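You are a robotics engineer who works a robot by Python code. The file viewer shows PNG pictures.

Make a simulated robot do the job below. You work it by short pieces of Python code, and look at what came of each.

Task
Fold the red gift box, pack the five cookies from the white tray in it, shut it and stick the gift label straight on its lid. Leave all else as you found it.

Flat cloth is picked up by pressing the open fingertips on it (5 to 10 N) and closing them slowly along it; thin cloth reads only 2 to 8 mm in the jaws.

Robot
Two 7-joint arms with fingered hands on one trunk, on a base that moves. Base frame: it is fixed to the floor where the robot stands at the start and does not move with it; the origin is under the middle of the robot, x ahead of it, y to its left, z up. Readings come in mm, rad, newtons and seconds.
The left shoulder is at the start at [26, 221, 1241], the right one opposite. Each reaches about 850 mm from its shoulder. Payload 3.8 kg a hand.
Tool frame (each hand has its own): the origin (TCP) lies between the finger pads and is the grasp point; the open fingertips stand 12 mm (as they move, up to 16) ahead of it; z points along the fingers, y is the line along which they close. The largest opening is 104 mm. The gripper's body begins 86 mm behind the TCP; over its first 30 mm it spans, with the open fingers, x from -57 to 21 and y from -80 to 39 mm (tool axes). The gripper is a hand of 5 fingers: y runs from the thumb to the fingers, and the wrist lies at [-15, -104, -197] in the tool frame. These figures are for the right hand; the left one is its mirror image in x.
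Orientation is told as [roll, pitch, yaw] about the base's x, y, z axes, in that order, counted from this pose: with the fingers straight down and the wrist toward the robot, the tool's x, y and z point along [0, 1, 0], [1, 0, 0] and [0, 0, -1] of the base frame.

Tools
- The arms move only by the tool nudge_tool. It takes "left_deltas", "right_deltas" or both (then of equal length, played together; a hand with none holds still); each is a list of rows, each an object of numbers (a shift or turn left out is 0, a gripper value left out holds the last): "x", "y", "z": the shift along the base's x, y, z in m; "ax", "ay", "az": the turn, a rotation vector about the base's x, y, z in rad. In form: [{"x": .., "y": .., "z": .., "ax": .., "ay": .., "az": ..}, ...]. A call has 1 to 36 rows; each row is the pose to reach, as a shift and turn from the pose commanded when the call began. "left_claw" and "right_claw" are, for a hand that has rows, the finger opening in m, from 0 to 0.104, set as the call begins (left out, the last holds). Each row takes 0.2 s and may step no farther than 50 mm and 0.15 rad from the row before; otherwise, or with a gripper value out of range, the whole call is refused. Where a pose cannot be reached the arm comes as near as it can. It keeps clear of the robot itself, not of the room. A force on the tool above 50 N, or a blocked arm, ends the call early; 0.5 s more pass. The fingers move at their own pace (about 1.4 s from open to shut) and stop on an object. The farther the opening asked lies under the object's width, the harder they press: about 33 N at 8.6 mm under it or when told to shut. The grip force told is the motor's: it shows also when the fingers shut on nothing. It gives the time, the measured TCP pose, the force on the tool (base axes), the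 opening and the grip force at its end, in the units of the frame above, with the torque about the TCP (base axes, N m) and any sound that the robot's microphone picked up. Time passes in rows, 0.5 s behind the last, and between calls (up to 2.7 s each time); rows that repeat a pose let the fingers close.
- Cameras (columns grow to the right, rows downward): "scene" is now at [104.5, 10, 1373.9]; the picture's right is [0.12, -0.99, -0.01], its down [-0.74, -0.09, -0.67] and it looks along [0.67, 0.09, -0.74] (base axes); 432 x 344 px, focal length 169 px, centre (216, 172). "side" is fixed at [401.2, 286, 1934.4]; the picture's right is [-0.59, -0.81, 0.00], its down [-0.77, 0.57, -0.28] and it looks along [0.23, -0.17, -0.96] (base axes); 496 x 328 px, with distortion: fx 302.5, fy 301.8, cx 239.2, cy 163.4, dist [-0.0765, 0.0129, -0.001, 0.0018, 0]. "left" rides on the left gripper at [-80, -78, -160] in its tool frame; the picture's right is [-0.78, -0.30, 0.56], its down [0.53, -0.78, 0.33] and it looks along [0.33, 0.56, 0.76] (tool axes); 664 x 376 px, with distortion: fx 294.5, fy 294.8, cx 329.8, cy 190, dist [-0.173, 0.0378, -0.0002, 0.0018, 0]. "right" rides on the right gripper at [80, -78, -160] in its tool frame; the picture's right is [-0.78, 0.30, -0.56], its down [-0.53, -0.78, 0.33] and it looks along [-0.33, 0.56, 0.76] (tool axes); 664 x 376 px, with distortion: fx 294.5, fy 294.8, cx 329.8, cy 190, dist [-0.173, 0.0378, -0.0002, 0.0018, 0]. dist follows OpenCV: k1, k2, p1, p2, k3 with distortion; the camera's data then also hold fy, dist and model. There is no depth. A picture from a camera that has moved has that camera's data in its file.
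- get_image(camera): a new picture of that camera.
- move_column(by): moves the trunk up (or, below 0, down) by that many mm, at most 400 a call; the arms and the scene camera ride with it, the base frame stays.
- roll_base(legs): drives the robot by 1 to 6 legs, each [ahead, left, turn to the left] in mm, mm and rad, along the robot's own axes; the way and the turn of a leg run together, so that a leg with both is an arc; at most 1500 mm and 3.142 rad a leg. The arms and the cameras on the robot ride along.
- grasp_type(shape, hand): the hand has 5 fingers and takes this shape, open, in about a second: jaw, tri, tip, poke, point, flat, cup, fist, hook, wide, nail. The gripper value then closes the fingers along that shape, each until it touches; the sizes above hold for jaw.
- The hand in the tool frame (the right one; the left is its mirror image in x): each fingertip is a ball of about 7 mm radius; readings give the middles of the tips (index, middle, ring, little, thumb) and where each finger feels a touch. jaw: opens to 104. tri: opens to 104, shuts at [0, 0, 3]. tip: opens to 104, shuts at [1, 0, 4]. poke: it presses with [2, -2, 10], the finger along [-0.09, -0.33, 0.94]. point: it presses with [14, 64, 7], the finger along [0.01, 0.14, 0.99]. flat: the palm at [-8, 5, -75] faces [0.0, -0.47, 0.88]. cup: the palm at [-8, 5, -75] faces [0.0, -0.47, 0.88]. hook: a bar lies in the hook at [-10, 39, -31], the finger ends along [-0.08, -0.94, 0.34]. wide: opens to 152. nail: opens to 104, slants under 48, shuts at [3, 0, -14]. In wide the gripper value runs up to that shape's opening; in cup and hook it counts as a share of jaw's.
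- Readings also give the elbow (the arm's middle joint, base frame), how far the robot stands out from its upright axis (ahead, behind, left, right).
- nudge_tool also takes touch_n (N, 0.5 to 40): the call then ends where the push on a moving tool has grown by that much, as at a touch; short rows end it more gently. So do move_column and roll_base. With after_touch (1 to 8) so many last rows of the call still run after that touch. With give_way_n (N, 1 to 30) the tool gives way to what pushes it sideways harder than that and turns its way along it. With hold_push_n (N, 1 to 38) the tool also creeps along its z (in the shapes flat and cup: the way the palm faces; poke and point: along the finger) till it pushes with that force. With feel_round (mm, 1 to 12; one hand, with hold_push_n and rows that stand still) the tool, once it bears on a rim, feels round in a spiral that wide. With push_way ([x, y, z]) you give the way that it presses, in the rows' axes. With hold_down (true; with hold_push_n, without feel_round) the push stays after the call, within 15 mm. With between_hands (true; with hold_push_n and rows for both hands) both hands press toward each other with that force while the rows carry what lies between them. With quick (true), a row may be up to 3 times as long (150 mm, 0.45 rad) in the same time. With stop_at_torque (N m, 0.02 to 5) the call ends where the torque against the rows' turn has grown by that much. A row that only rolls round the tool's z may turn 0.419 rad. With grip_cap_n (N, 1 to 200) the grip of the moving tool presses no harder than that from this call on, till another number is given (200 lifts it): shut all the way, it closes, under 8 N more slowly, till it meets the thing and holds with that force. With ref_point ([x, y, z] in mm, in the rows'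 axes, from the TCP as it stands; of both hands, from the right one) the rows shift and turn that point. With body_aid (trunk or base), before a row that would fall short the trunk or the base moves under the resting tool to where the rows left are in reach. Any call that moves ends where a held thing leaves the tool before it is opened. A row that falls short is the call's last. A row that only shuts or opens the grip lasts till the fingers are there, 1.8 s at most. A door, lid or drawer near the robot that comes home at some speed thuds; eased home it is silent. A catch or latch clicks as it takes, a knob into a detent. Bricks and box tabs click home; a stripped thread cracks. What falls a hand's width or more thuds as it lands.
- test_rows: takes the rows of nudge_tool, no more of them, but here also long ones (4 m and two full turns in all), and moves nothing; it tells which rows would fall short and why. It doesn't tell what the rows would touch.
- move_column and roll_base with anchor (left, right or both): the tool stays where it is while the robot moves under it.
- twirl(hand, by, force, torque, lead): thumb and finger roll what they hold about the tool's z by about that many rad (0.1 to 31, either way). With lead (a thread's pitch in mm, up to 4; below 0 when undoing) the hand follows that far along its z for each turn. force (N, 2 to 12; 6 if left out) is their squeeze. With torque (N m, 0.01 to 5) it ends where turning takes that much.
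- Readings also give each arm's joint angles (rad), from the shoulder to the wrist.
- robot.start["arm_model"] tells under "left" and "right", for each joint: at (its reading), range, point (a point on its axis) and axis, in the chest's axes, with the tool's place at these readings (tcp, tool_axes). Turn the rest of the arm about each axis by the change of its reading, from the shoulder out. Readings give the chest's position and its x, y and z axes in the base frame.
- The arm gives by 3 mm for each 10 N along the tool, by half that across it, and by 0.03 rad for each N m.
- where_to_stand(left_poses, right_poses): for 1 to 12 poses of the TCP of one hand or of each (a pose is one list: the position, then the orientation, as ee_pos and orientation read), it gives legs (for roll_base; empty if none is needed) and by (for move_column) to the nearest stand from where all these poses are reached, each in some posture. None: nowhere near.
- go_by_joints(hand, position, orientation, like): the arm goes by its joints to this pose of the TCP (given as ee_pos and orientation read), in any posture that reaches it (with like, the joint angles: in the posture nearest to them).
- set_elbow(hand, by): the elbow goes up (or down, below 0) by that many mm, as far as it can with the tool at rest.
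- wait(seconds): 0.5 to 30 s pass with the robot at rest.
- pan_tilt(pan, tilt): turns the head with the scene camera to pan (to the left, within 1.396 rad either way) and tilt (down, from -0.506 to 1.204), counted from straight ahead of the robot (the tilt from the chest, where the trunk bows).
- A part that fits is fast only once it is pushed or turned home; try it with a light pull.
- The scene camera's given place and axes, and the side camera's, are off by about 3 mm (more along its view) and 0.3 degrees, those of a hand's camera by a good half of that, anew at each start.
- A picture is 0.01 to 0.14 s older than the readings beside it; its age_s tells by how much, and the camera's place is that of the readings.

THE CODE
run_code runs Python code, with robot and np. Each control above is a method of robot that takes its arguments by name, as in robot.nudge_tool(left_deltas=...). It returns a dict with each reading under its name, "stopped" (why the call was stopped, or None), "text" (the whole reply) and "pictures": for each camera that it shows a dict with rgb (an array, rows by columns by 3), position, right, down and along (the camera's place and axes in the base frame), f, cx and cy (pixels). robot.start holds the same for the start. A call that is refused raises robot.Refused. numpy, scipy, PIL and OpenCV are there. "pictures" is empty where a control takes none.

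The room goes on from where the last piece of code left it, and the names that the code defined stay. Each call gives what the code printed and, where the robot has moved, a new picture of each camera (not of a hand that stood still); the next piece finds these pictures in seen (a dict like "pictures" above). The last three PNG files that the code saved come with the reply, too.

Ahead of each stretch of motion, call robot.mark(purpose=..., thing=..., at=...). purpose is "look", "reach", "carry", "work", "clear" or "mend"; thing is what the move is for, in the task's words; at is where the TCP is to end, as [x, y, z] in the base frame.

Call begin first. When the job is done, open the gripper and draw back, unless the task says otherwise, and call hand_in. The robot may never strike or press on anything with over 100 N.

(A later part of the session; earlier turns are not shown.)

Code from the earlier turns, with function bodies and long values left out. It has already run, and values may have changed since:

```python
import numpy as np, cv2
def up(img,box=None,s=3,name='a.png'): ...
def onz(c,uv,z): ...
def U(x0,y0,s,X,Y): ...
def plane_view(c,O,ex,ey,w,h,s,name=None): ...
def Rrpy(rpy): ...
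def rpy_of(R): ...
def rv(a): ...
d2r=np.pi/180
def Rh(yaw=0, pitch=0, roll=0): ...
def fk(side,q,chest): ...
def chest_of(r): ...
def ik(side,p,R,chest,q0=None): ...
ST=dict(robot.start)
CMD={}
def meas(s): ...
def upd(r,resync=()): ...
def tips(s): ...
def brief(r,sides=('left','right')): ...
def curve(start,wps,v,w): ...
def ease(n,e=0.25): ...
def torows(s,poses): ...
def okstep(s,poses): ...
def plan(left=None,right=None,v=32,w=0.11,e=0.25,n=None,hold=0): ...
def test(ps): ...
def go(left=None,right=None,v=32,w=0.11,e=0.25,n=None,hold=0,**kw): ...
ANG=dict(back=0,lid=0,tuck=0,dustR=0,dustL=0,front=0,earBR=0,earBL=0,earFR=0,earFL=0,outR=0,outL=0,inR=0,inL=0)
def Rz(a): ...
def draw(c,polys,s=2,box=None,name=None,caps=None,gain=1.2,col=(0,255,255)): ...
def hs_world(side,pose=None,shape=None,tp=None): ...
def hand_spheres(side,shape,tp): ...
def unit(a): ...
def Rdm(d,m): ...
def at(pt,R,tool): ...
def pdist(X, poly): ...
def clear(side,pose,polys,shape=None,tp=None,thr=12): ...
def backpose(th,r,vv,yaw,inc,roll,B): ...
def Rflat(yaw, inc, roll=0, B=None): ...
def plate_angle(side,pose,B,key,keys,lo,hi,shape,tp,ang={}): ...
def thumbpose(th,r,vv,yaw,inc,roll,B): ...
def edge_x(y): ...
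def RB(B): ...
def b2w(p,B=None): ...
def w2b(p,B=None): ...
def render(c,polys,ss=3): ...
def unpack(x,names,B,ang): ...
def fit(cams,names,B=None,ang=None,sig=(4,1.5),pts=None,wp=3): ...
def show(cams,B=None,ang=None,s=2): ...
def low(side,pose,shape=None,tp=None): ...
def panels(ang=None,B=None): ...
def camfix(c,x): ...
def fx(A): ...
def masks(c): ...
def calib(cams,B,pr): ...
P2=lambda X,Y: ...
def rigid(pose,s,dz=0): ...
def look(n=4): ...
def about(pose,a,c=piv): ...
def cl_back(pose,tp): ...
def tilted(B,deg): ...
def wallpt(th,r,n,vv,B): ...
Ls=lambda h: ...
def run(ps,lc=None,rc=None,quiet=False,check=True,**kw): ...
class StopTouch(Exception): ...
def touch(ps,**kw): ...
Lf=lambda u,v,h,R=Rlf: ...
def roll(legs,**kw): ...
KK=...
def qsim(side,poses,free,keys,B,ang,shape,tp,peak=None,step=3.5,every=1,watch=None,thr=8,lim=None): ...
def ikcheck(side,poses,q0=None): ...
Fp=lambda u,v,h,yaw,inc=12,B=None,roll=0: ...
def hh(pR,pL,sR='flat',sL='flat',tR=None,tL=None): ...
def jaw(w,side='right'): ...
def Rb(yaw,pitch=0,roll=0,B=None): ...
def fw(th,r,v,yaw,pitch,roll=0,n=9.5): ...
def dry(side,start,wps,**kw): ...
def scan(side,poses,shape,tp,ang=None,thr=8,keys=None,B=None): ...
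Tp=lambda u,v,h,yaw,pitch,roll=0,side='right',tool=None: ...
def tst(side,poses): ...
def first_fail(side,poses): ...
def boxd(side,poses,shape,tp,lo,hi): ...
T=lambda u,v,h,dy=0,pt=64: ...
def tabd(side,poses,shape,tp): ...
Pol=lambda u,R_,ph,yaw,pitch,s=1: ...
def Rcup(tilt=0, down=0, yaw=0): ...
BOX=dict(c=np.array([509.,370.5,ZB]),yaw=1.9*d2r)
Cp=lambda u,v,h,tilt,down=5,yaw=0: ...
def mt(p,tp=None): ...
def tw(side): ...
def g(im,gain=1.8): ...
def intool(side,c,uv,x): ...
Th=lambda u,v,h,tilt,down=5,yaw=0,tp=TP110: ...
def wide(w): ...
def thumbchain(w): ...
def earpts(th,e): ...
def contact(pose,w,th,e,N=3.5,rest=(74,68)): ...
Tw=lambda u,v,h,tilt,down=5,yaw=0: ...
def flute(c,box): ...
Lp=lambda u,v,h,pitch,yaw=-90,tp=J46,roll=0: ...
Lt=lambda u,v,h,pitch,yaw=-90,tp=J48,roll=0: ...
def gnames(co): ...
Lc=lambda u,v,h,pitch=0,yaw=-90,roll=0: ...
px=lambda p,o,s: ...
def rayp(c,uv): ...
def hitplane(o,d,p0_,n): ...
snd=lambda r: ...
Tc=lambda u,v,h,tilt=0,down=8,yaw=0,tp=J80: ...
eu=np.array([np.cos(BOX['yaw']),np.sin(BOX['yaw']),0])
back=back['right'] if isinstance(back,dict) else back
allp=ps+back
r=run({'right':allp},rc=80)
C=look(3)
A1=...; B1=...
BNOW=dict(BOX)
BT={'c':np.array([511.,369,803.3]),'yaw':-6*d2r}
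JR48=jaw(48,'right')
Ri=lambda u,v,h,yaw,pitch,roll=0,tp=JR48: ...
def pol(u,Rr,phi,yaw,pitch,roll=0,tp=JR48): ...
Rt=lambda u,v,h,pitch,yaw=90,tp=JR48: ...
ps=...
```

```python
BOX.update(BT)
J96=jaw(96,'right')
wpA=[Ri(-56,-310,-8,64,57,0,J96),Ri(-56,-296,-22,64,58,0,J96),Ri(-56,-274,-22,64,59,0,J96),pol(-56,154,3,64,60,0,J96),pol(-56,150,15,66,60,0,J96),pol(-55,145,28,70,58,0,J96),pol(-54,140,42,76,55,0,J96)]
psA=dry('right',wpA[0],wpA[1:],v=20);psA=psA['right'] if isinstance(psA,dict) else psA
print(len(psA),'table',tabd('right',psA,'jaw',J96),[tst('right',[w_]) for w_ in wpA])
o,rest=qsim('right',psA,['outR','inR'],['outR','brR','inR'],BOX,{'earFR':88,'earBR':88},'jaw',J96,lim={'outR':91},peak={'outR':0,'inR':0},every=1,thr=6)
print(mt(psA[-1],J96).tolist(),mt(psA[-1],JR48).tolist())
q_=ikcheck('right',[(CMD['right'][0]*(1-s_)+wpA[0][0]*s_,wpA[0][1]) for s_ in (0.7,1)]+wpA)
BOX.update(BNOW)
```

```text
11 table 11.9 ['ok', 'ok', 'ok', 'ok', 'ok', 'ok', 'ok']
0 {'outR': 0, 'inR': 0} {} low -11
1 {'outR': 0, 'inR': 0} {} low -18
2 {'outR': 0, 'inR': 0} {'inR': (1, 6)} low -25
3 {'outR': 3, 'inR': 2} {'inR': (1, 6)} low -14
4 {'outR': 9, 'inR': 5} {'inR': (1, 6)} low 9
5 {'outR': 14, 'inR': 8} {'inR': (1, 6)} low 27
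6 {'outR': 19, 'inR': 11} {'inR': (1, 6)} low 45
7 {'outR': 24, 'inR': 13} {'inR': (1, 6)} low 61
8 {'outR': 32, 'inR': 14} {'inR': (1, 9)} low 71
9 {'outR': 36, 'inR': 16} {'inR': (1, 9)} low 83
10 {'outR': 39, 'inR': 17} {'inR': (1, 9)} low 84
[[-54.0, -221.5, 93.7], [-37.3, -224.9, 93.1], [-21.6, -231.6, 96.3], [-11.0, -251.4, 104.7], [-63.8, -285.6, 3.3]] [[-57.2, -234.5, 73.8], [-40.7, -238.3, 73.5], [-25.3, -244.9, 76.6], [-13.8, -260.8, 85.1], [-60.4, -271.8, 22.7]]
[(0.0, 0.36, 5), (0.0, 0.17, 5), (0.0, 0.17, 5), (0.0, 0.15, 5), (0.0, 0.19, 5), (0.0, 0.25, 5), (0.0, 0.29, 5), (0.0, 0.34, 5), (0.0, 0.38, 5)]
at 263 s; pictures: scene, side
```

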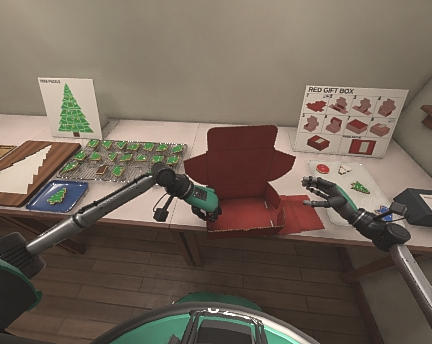

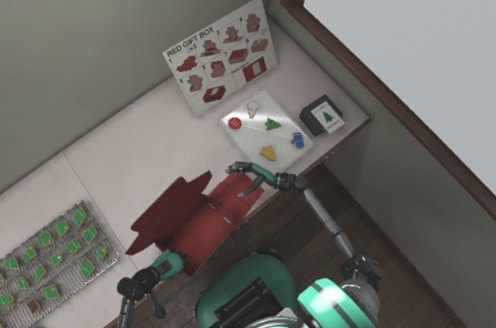

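```python
BOX.update(BT)
hov=Ri(-66,-335,22,64,55,0,J96)
BOX.update(BNOW)
pc,Rc=CMD['left'];gL=(pc+[12,0,0],Rz(-18.2*d2r)@Rc)
from scipy.spatial.transform import Rotation as Rot,Slerp
def slerp(Ra,Rb_,s_): return Slerp([0,1],Rot.from_matrix([Ra,Rb_]))(s_).as_matrix()
Rr=CMD['right'][1]
wpR=[(np.array([520.,95,925]),slerp(Rr,hov[1],0.3)),(np.array([425.,35,890]),slerp(Rr,hov[1],0.7)),hov]
ps=plan(left=[gL],right=wpR,v=38,w=0.12);n=len(ps['left']);print(n,np.round(hov[0]),tst('right',ps['right']),tst('left',ps['left']),'tab',tabd('right',ps['right'],'jaw',J96),'tray',boxd('right',ps['right'],'jaw',J96,(545,-195,790),(880,62,815)))
for j in range(n):
    pL,RL=ps['left'][j];dR=RL@Rc.T;Bj={'c':pL+dR@(BNOW['c']-pc),'yaw':BNOW['yaw']+np.arctan2(dR[1,0],dR[0,0])}
    c_=clear('right',ps['right'][j],panels(None,Bj),'jaw',J96,25)
    if c_: print(j,c_)
print(Bj)
robot.mark(purpose='carry',thing='red gift box',at=np.round(gL[0]).tolist())
r=run(ps,rc=96)
C=look(3)
B1,A1=fit([C['side'],C['scene']],['x','y','yaw'],B={'c':np.array([514.,370,803.3]),'yaw':-4*d2r},sig=(6,3,1.5))
B1,A1=fit([C['side'],C['scene']],['x','y','yaw','back','lid','dustR'],B=B1)
show(C,B1,A1)
```

```text
15 [397.  11. 782.] ok ok tab 40.9 tray 52
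{'c': array([510.07, 364.92, 803.3 ]), 'yaw': np.float64(-0.10471975511965984)}
t 266.4 stopped: None
  left pos [495.5 486.4 857.8] rpy [-0.002, 0.002, -1.835] F [0.6, 0.4, 0.4] M [-0.05, 0.02, 0.07] w 8.2 g 32.0 cmd-meas [ 0.29 -1.27  1.15]
  right pos [398.2  11.4 779.4] rpy [0.0, -0.962, 1.009] F [-0.3, -0.4, 0.8] M [-0.02, 0.01, 0.03] w 96.0 g 0.1 cmd-meas [-0.82 -0.74  2.61]
   | left_touch: [[-7.9, 6.9, 2.6], [10.2, 5.1, 2.5], [25.9, 3.2, -2.3], -, [0.1, -3.4, 1.1]]
   | left joints allow a turn about the tool's z of: [2.443, -2.967]
   | right joints allow a turn about the tool's z of: [1.92, -0.873]
{'x': 504.0, 'y': 365.3, 'yaw': -7.6}
{'x': 504.9, 'y': 365.3, 'yaw': -7.8, 'back': 81.3, 'lid': 3.7, 'dustR': 10.0}
at 266 s; pictures: scene, right, left, side, left_o.png, right_o.png, fixed_o.png
```

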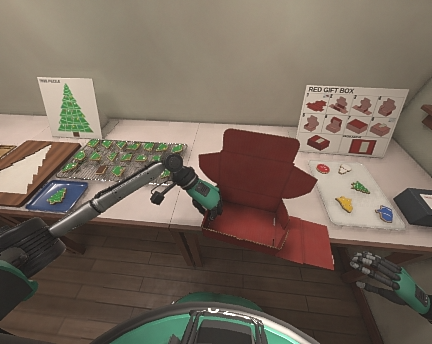

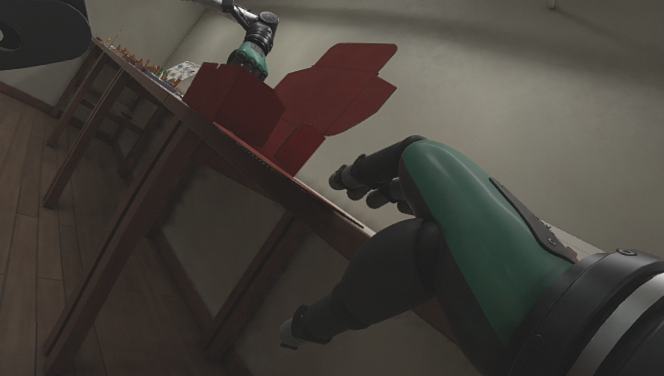

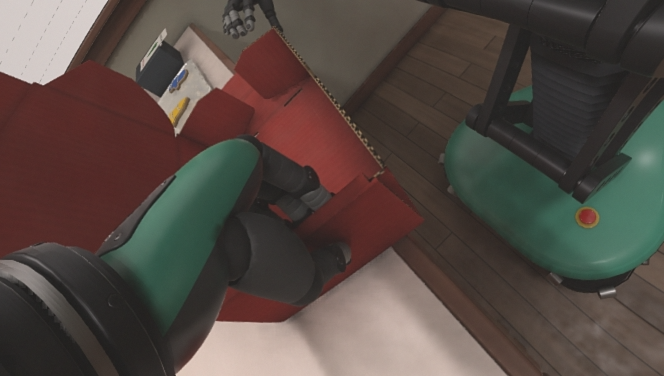

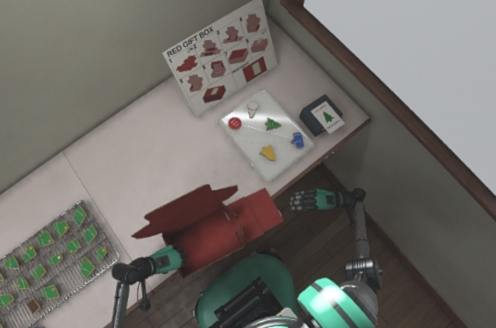

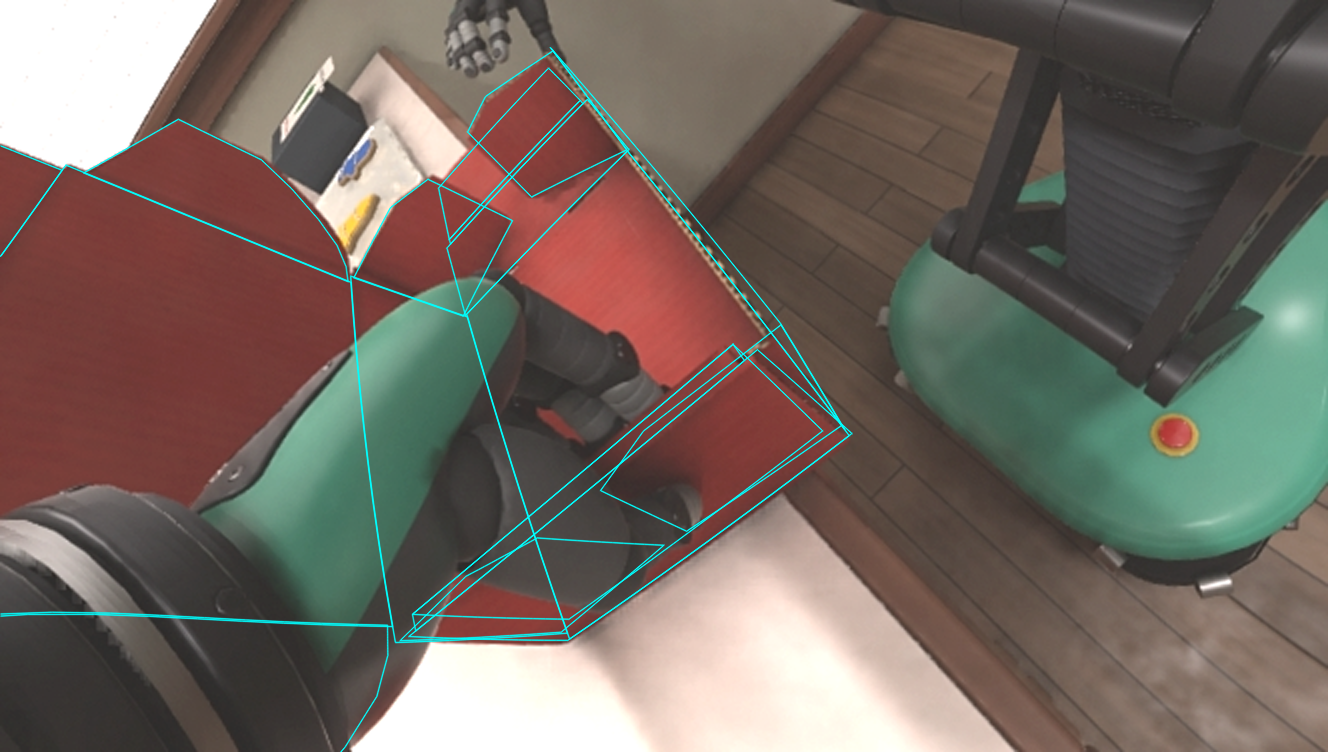

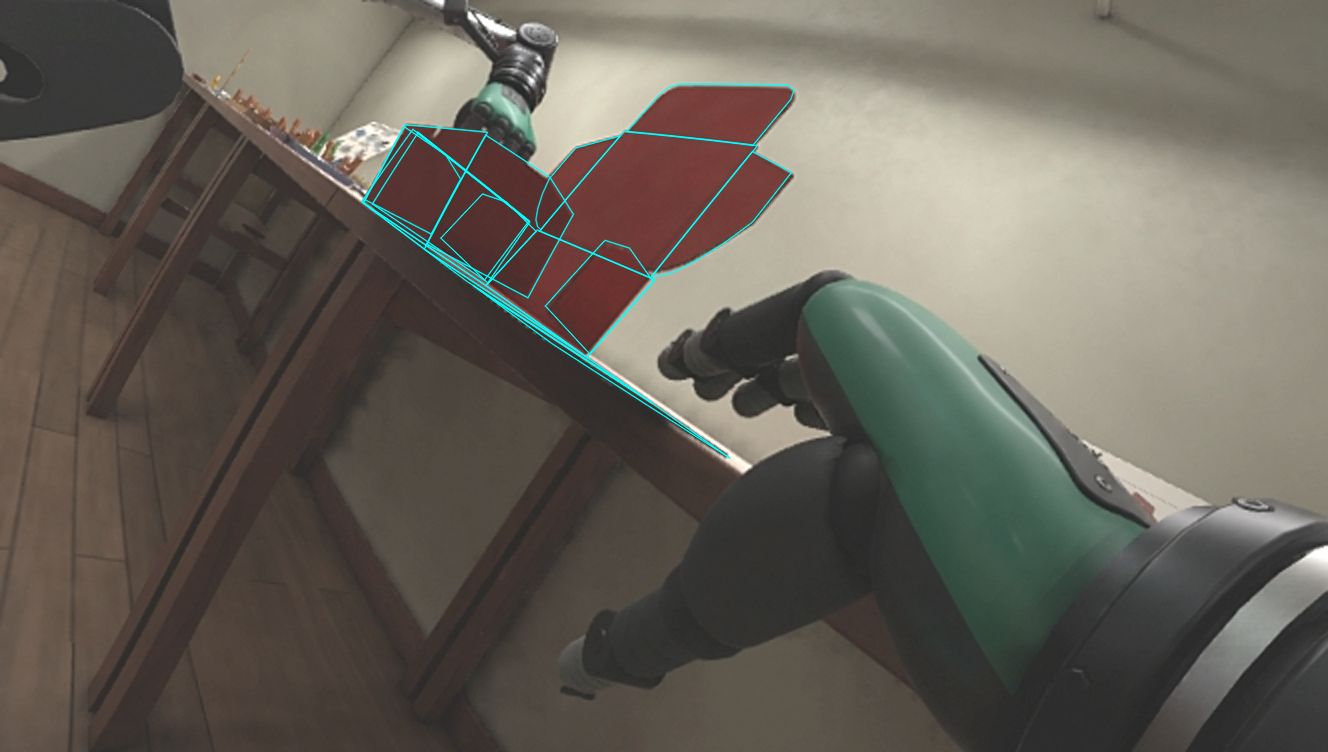

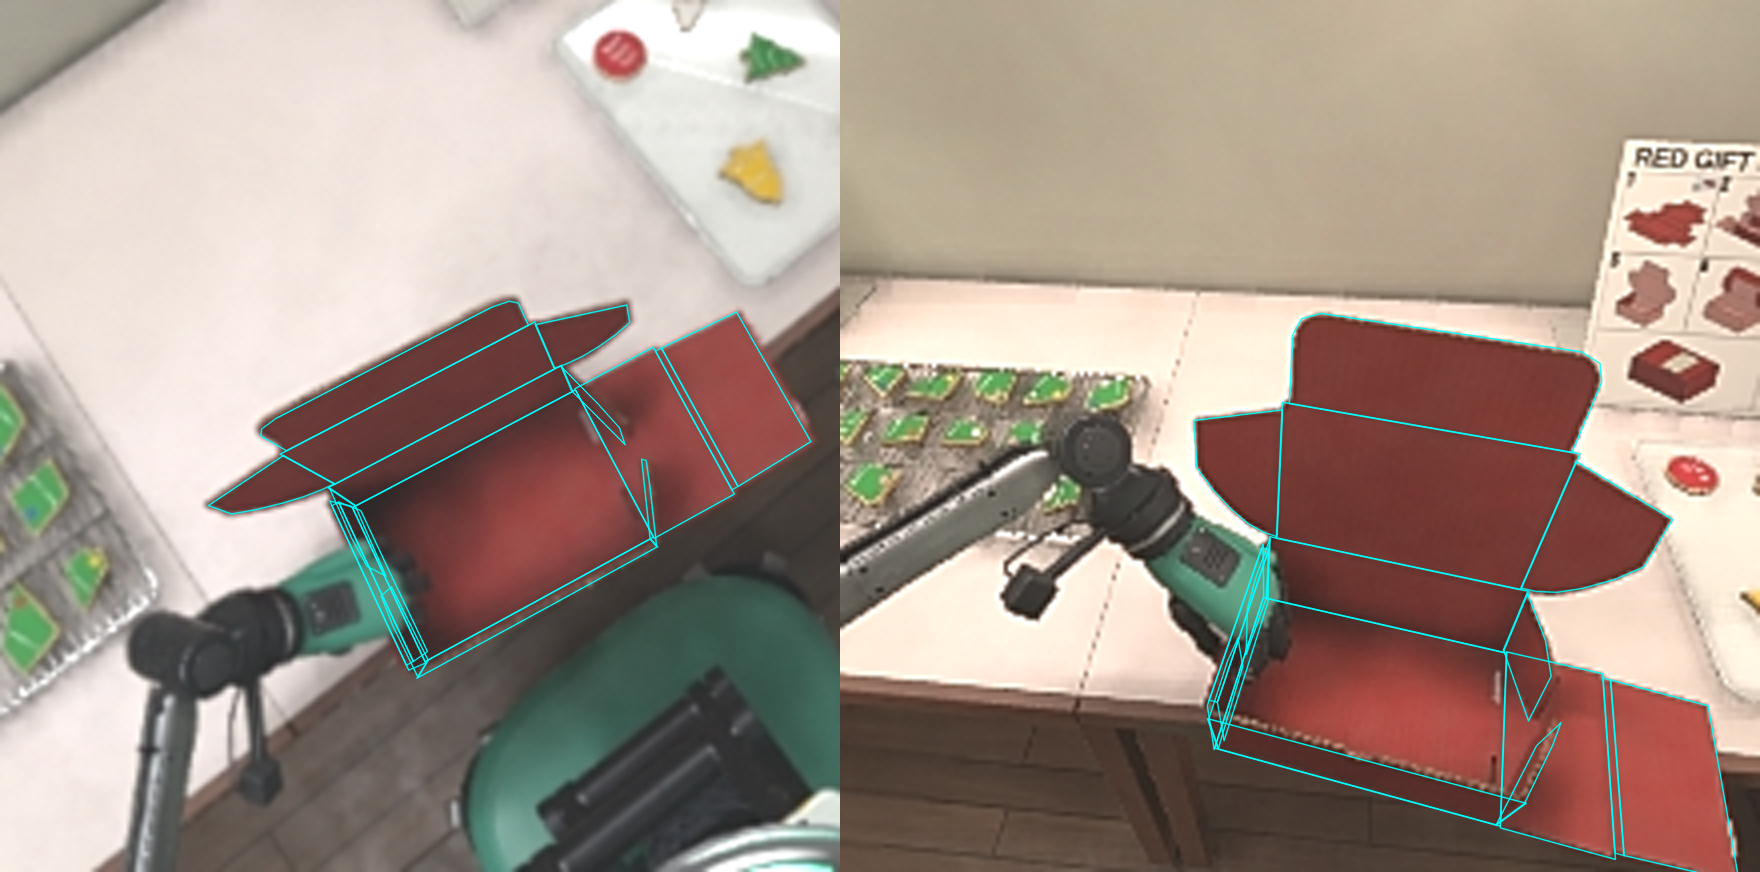

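```python
BOX['c']=np.array([504.8,365.3,803.3]);BOX['yaw']=-7.8*d2r
ANG.update(back=81.3,lid=3.7,dustR=10,front=83.5,earFR=70,earBR=74)
CMD['left']=(CMD['left'][0]-[0,0,1.2],CMD['left'][1])
print(np.round(w2b(CMD['left'][0]),1))
J40=jaw(40,'left')
wp=[Lc(-22,114,88,0,-93),Lc(-14,98,107,0,-89),Lc(-4,66,100,0,-84),Lc(3,52,60,0,-81),Lc(4,50,15,0,-80)]
ps=plan(left=wp,v=30)['left'];ps=[CMD['left']]+ps;print(len(ps),tst('left',ps))
scan('left',ps[1:],'jaw',J40,thr=10)
robot.mark(purpose='reach',thing='red gift box',at=np.round(ps[-1][0]).tolist())
r=run({'left':ps},lc=40);print(snd(r))
C=look(3)
B1,A1=fit([C['side'],C['scene']],['x','y','yaw','back','lid'])
show(C,B1,A1)
```

```text
[-25.2 117.5  54.5]
9 ok
   left 7 {'base': (3.5, 24)}
t 269.7 stopped: None
  left pos [515.5 415.7 818.9] rpy [-0.003, 0.007, -1.527] F [0.7, 0.0, 0.9] M [0.01, -0.06, -0.02] w 39.6 g 0.2 cmd-meas [ 0.05 -1.41 -0.6 ]
   | left_touch: [-, -, -, -, [3.5, -37.8, 4.7]]
   | left joints allow a turn about the tool's z of: [2.618, -2.443]
[]
{'x': 504.8, 'y': 373.1, 'yaw': -8.5, 'back': 82.0, 'lid': 5.6}
at 270 s; pictures: scene, left, side, left_o.png, right_o.png, fixed_o.png
```

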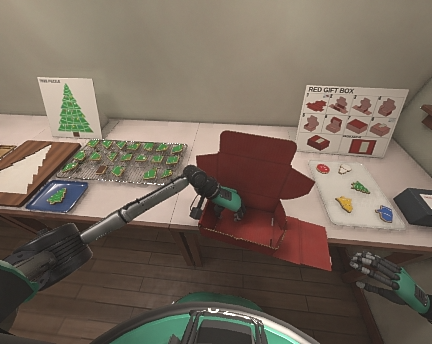

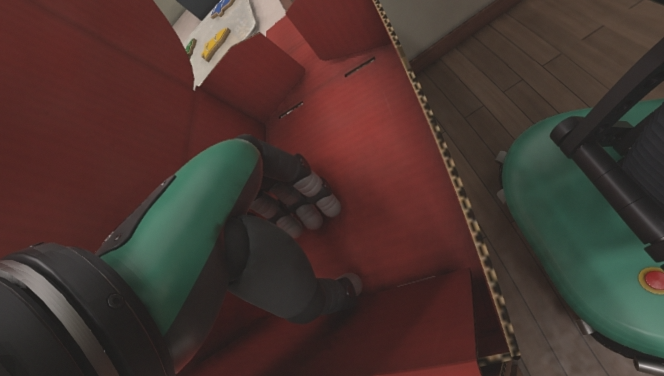

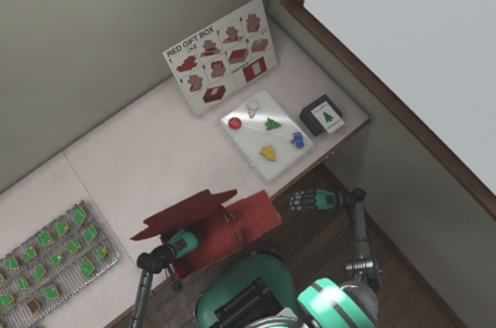

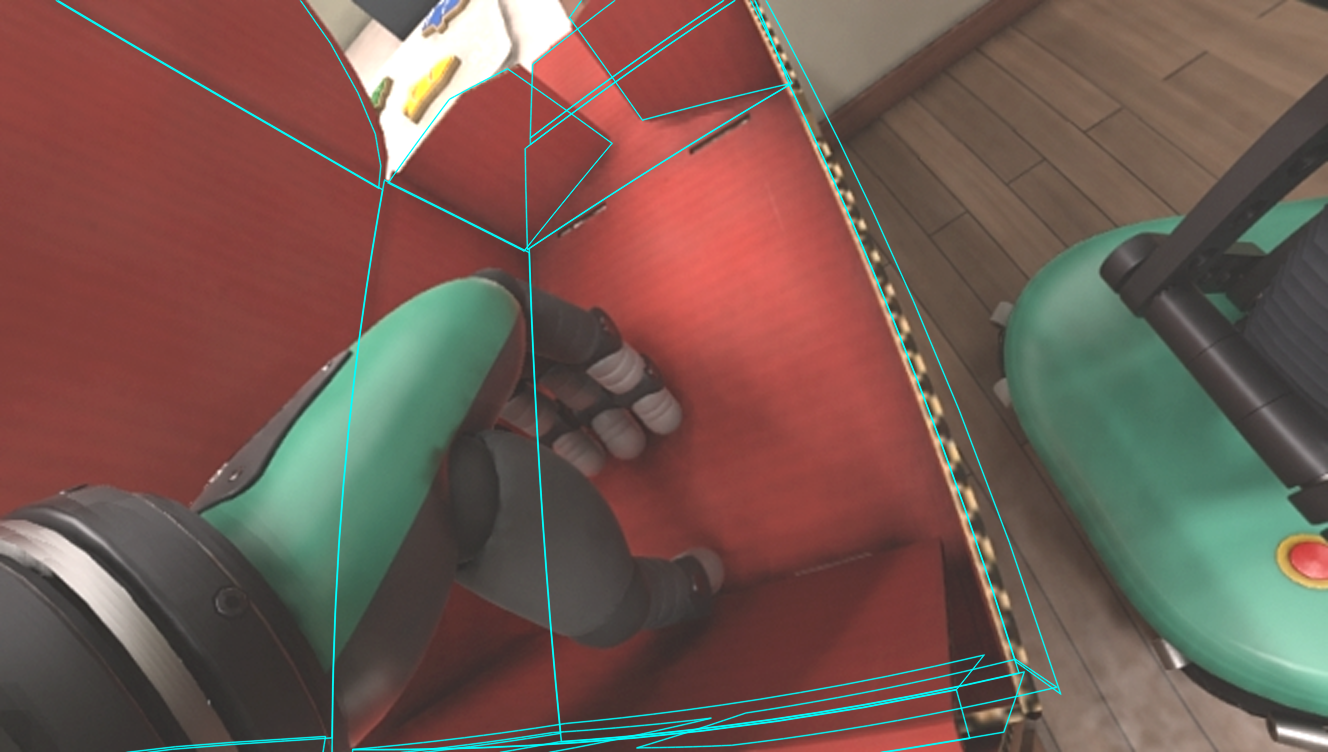

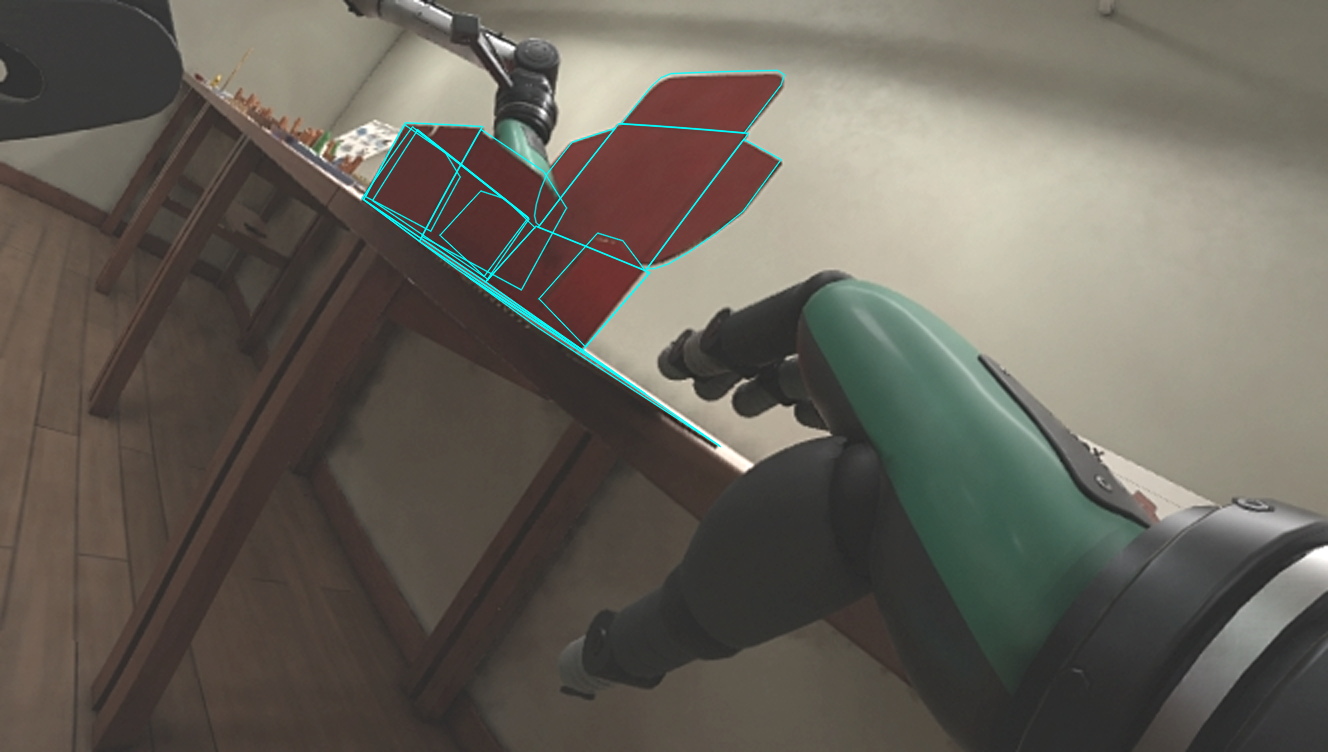

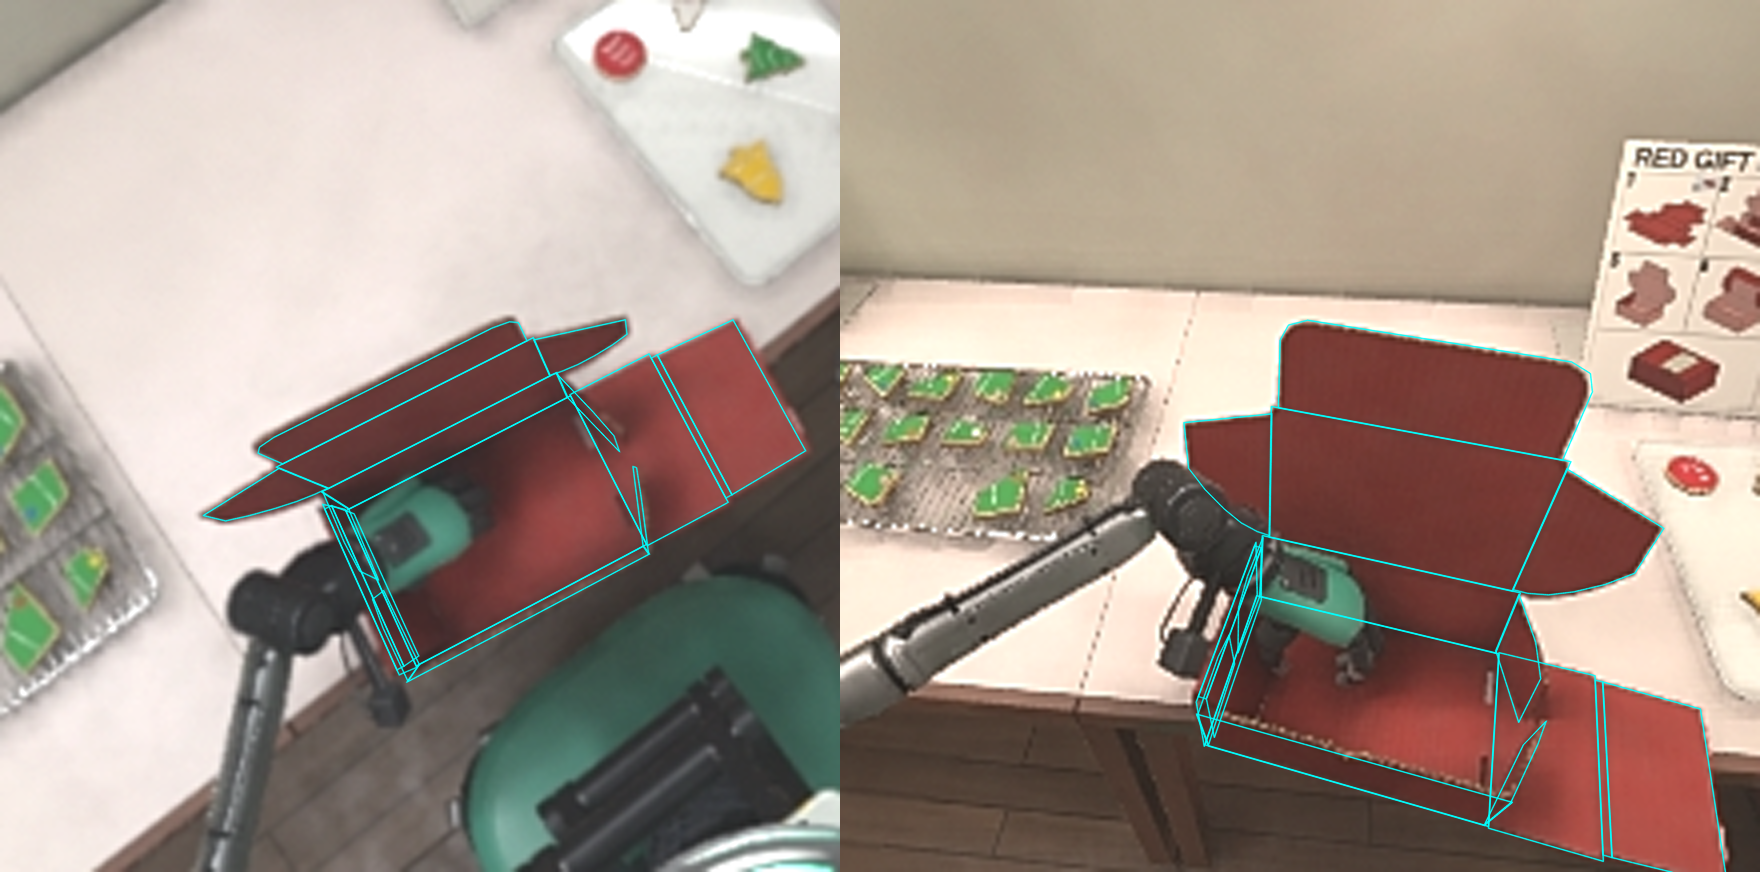

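```python
C=look(8)
BOX['c']=np.array([504.6,372.8,803.3]);BOX['yaw']=-8.4*d2r
up(np.clip(C['left']['rgb']*3.0,0,255).astype(np.uint8),(330,250,540,376),6,'a.png')
up(np.clip(C['scene']['rgb']*2.2,0,255).astype(np.uint8),(190,185,250,245),14,'b.png')
up(np.clip(C['left']['rgb']*2.0,0,255).astype(np.uint8),(260,40,400,130),8,'c.png')
c=C['left']
for nm,p_ in [('inner bottom front',(941/2,540/2)),('tab a',(872/2,553/2)),('tab b',(796/2,574/2)),('slotF a',(748/2,117/2)),('slotF b',(690/2,151/2)),('slotB a',(605/2,208/2)),('slotB b',(560/2,235/2))]:
    print(nm,np.round(w2b(np.ravel(onz(c,np.array(p_)-0.25,804.4))),1))
print(mt(meas('left'),np.array(ST['left_fingertips'])),tw('left'))
```

```text
inner bottom front [-68.7  79.9   1.1]
tab a [-49.   78.    1.1]
tab b [-24.9  77.9   1.1]
slotF a [ -55.9 -110.7    1.1]
slotF b [ -25.5 -111.5    1.1]
slotB a [  24.8 -109.2    1.1]
slotB b [  54.3 -110.6    1.1]
[[ 3.3 16.5 12.2]
 [20.  19.2 11.4]
 [36.5 22.8 15.5]
 [52.7 23.8 28.3]
 [ 1.1 73.1 12.3]] [None, None, None, None, [0.8, 81.8, 11.2]]
at 270 s; pictures: a.png, b.png, c.png
```

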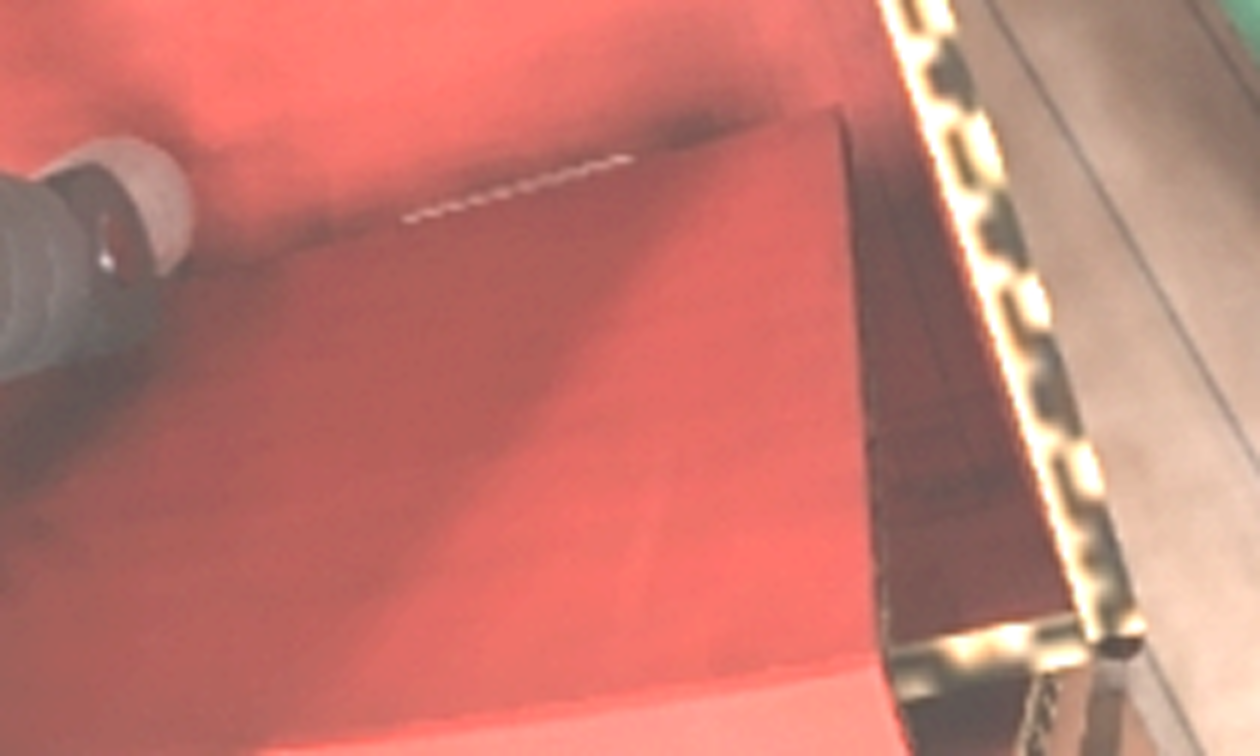

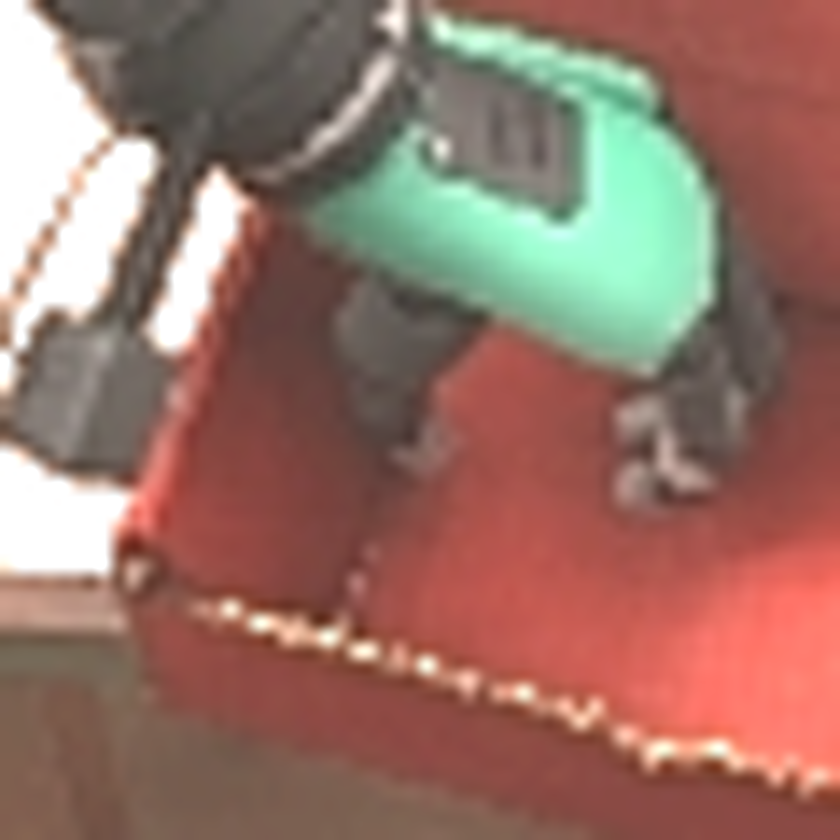

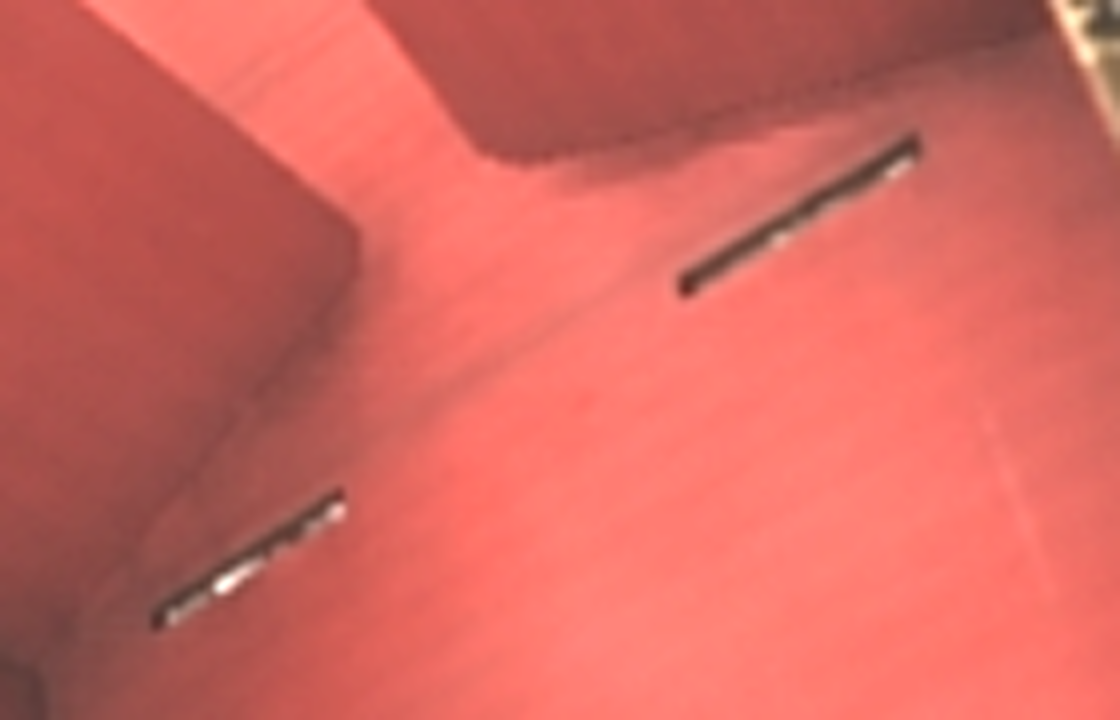

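```python
J64=jaw(64,'left')
a_=dict(outL=85,inL=158)
wp=[Lc(0,36,45,0,-82),Lc(-8,52,92,0,-85),Lc(-16,84,108,0,-88),Lc(-22,103,88,0,-90),Lc(-22,104,50,0,-90),Lc(-22,104,25,0,-90)]
ps=plan(left=wp,v=32)['left'];print(len(ps),tst('left',ps))
scan('left',ps,'jaw',J64,ang=a_,thr=8)
scan('left',[Lc(-22,114.2,25,0,-90)],'jaw',jaw(8,'left'),thr=8)
X_,rr_=hs_world('left',Lc(-22,114.2,25,0,-90),'jaw',jaw(8,'left'));print(np.round(np.sort(pdist(X_,panels()['brL'])-rr_)[:5],1))
```

```text
8 ok
   left 0 {'inL': (2.4, 69)}
   left 6 {'outL': (5.4, 62), 'brL': (5.4, 62)}
   left 7 {'outL': (1.0, 62), 'brL': (1.0, 62), 'inL': (4.6, 61)}
   left 0 {'earBL': (4.3, 39), 'earFL': (3.1, 24), 'outL': (1.2, 69), 'brL': (3.5, 55), 'inL': (0.3, 24)}
[3.5 4.8 4.8 5.8 6.3]
at 270 s; pictures: scene, side
```

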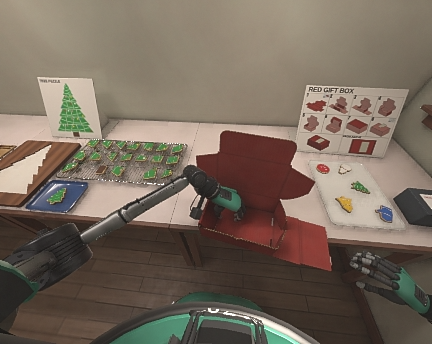

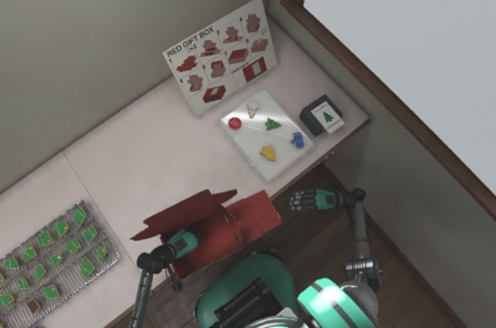

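```python
wp=[Lc(0,36,45,0,-82),Lc(-8,54,92,0,-85),Lc(-16,87,108,0,-88),Lc(-22,107,88,0,-90),Lc(-22,109,50,0,-90),Lc(-22,109,27,0,-90)]
ps=plan(left=wp,v=32)['left']
robot.mark(purpose='mend',thing='red gift box',at=np.round(ps[-1][0]).tolist())
r=run({'left':ps},lc=64)
p_=Lc(-22,112,27,0,-90)
r=run({'left':[p_]*11},lc=0,grip_cap_n=200);print(snd(r));print([k for k in r if k not in('pictures','text') and not k.startswith(('left','right'))])
print(mt(meas('left'),np.array(ST['left_fingertips'])),tw('left'))
C=look(3)
up(np.clip(C['scene']['rgb']*2.2,0,255).astype(np.uint8),(185,185,245,245),14,'b.png')
```

```text
t 272.1 stopped: None
  left pos [497.6 488.2 832. ] rpy [-0.004, 0.009, -1.715] F [0.0, 1.8, 1.2] M [0.04, 0.0, -0.01] w 63.0 g 0.1 cmd-meas [ 1.16 -4.36 -1.7 ]
   | left_touch: [-, -, -, -, [0.3, -38.0, 8.7]]
   | left joints allow a turn about the tool's z of: [2.618, -2.967]
t 274.4 stopped: None
  left pos [498.3 489.9 831.6] rpy [-0.001, 0.012, -1.715] F [0.3, 2.1, 3.5] M [0.28, 0.01, 0.0] w 37.0 g 0.0 cmd-meas [ 0.9  -3.09 -1.3 ]
   | left_mean force: [0.15, 1.13, 2.2]
   | left_touch: [[-7.1, 21.6, 4.7], [8.3, 19.1, 5.2], [27.9, 13.5, -5.6], [43.2, 16.1, -11.6], [3.4, -33.5, 11.2]]
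   | right_mean force: [-0.21, -0.13, -0.08]
   | left joints allow a turn about the tool's z of: [2.618, -2.967]
[]
['stopped', 'clock', 'trunk travel left (down, up)', 'robot x, y, heading', 'stands out', 'chest position', 'chest axes', 'head pan, tilt']
[[-28.8  85.9  23.9]
 [-12.9  89.9  23.9]
 [  3.2 102.4  26.7]
 [ 18.2  94.4  40. ]
 [-22.9 147.3  24.9]] [[-30.4, 93.4, 23.3], [-15.0, 95.9, 22.9], [4.6, 101.4, 33.7], [19.9, 98.8, 39.7], [-20.0, 148.6, 17.5]]
at 274 s; pictures: scene, left, side, b.png
```

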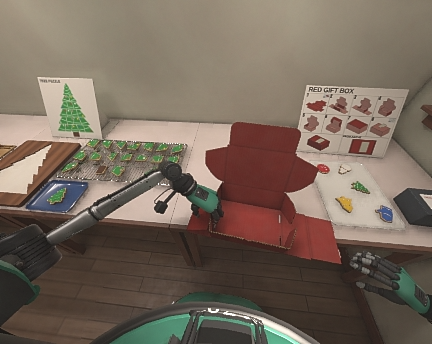

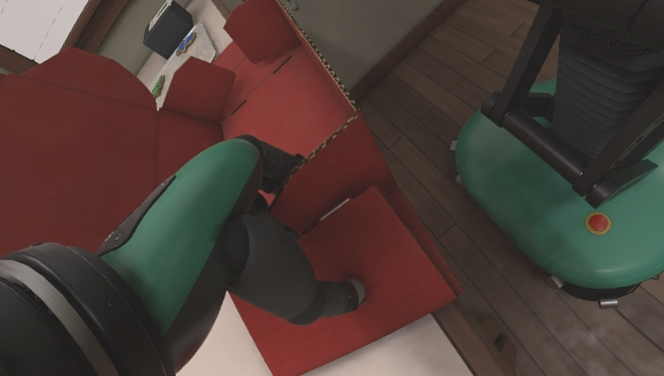

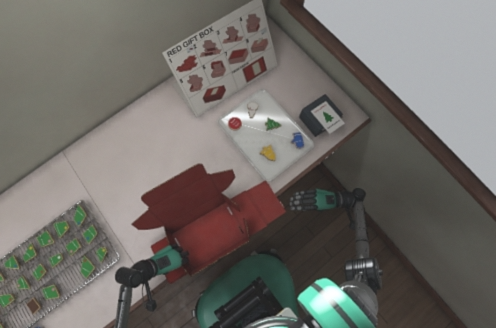

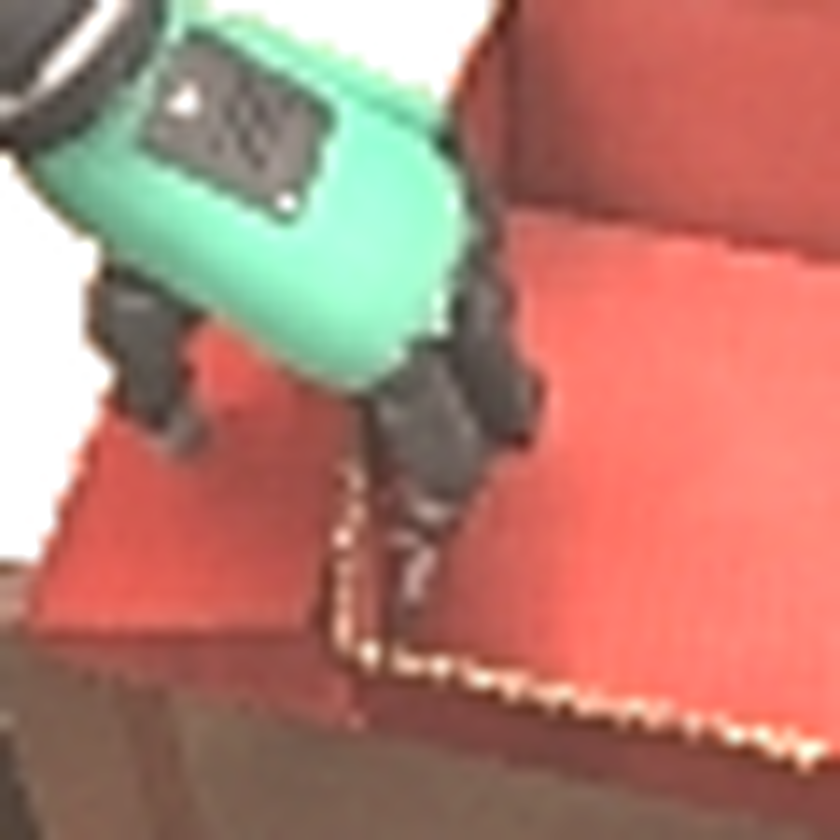

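```python
C=look(5)
a_=dict(back=66,lid=3,front=76,outL=12,inL=158,earFL=80,earBL=80,dustR=10)
B1,A1=fit([C['side'],C['scene']],['x','y','yaw','back','lid'],B={'c':np.array([505.,352,803.3]),'yaw':-6*d2r},ang=a_,sig=(6,3,1.5))
B1,A1=fit([C['side'],C['scene'],C['left']],['x','y','yaw','back','front','outL'],B=B1,ang=A1)
show(C,B1,A1)
```

```text
{'x': 507.9, 'y': 343.7, 'yaw': -4.4, 'back': 67.7, 'lid': 6.9}
{'x': 510.3, 'y': 345.8, 'yaw': -5.4, 'back': 68.5, 'front': 82.2, 'outL': 1.9}
at 274 s; pictures: left_o.png, right_o.png, fixed_o.png
```

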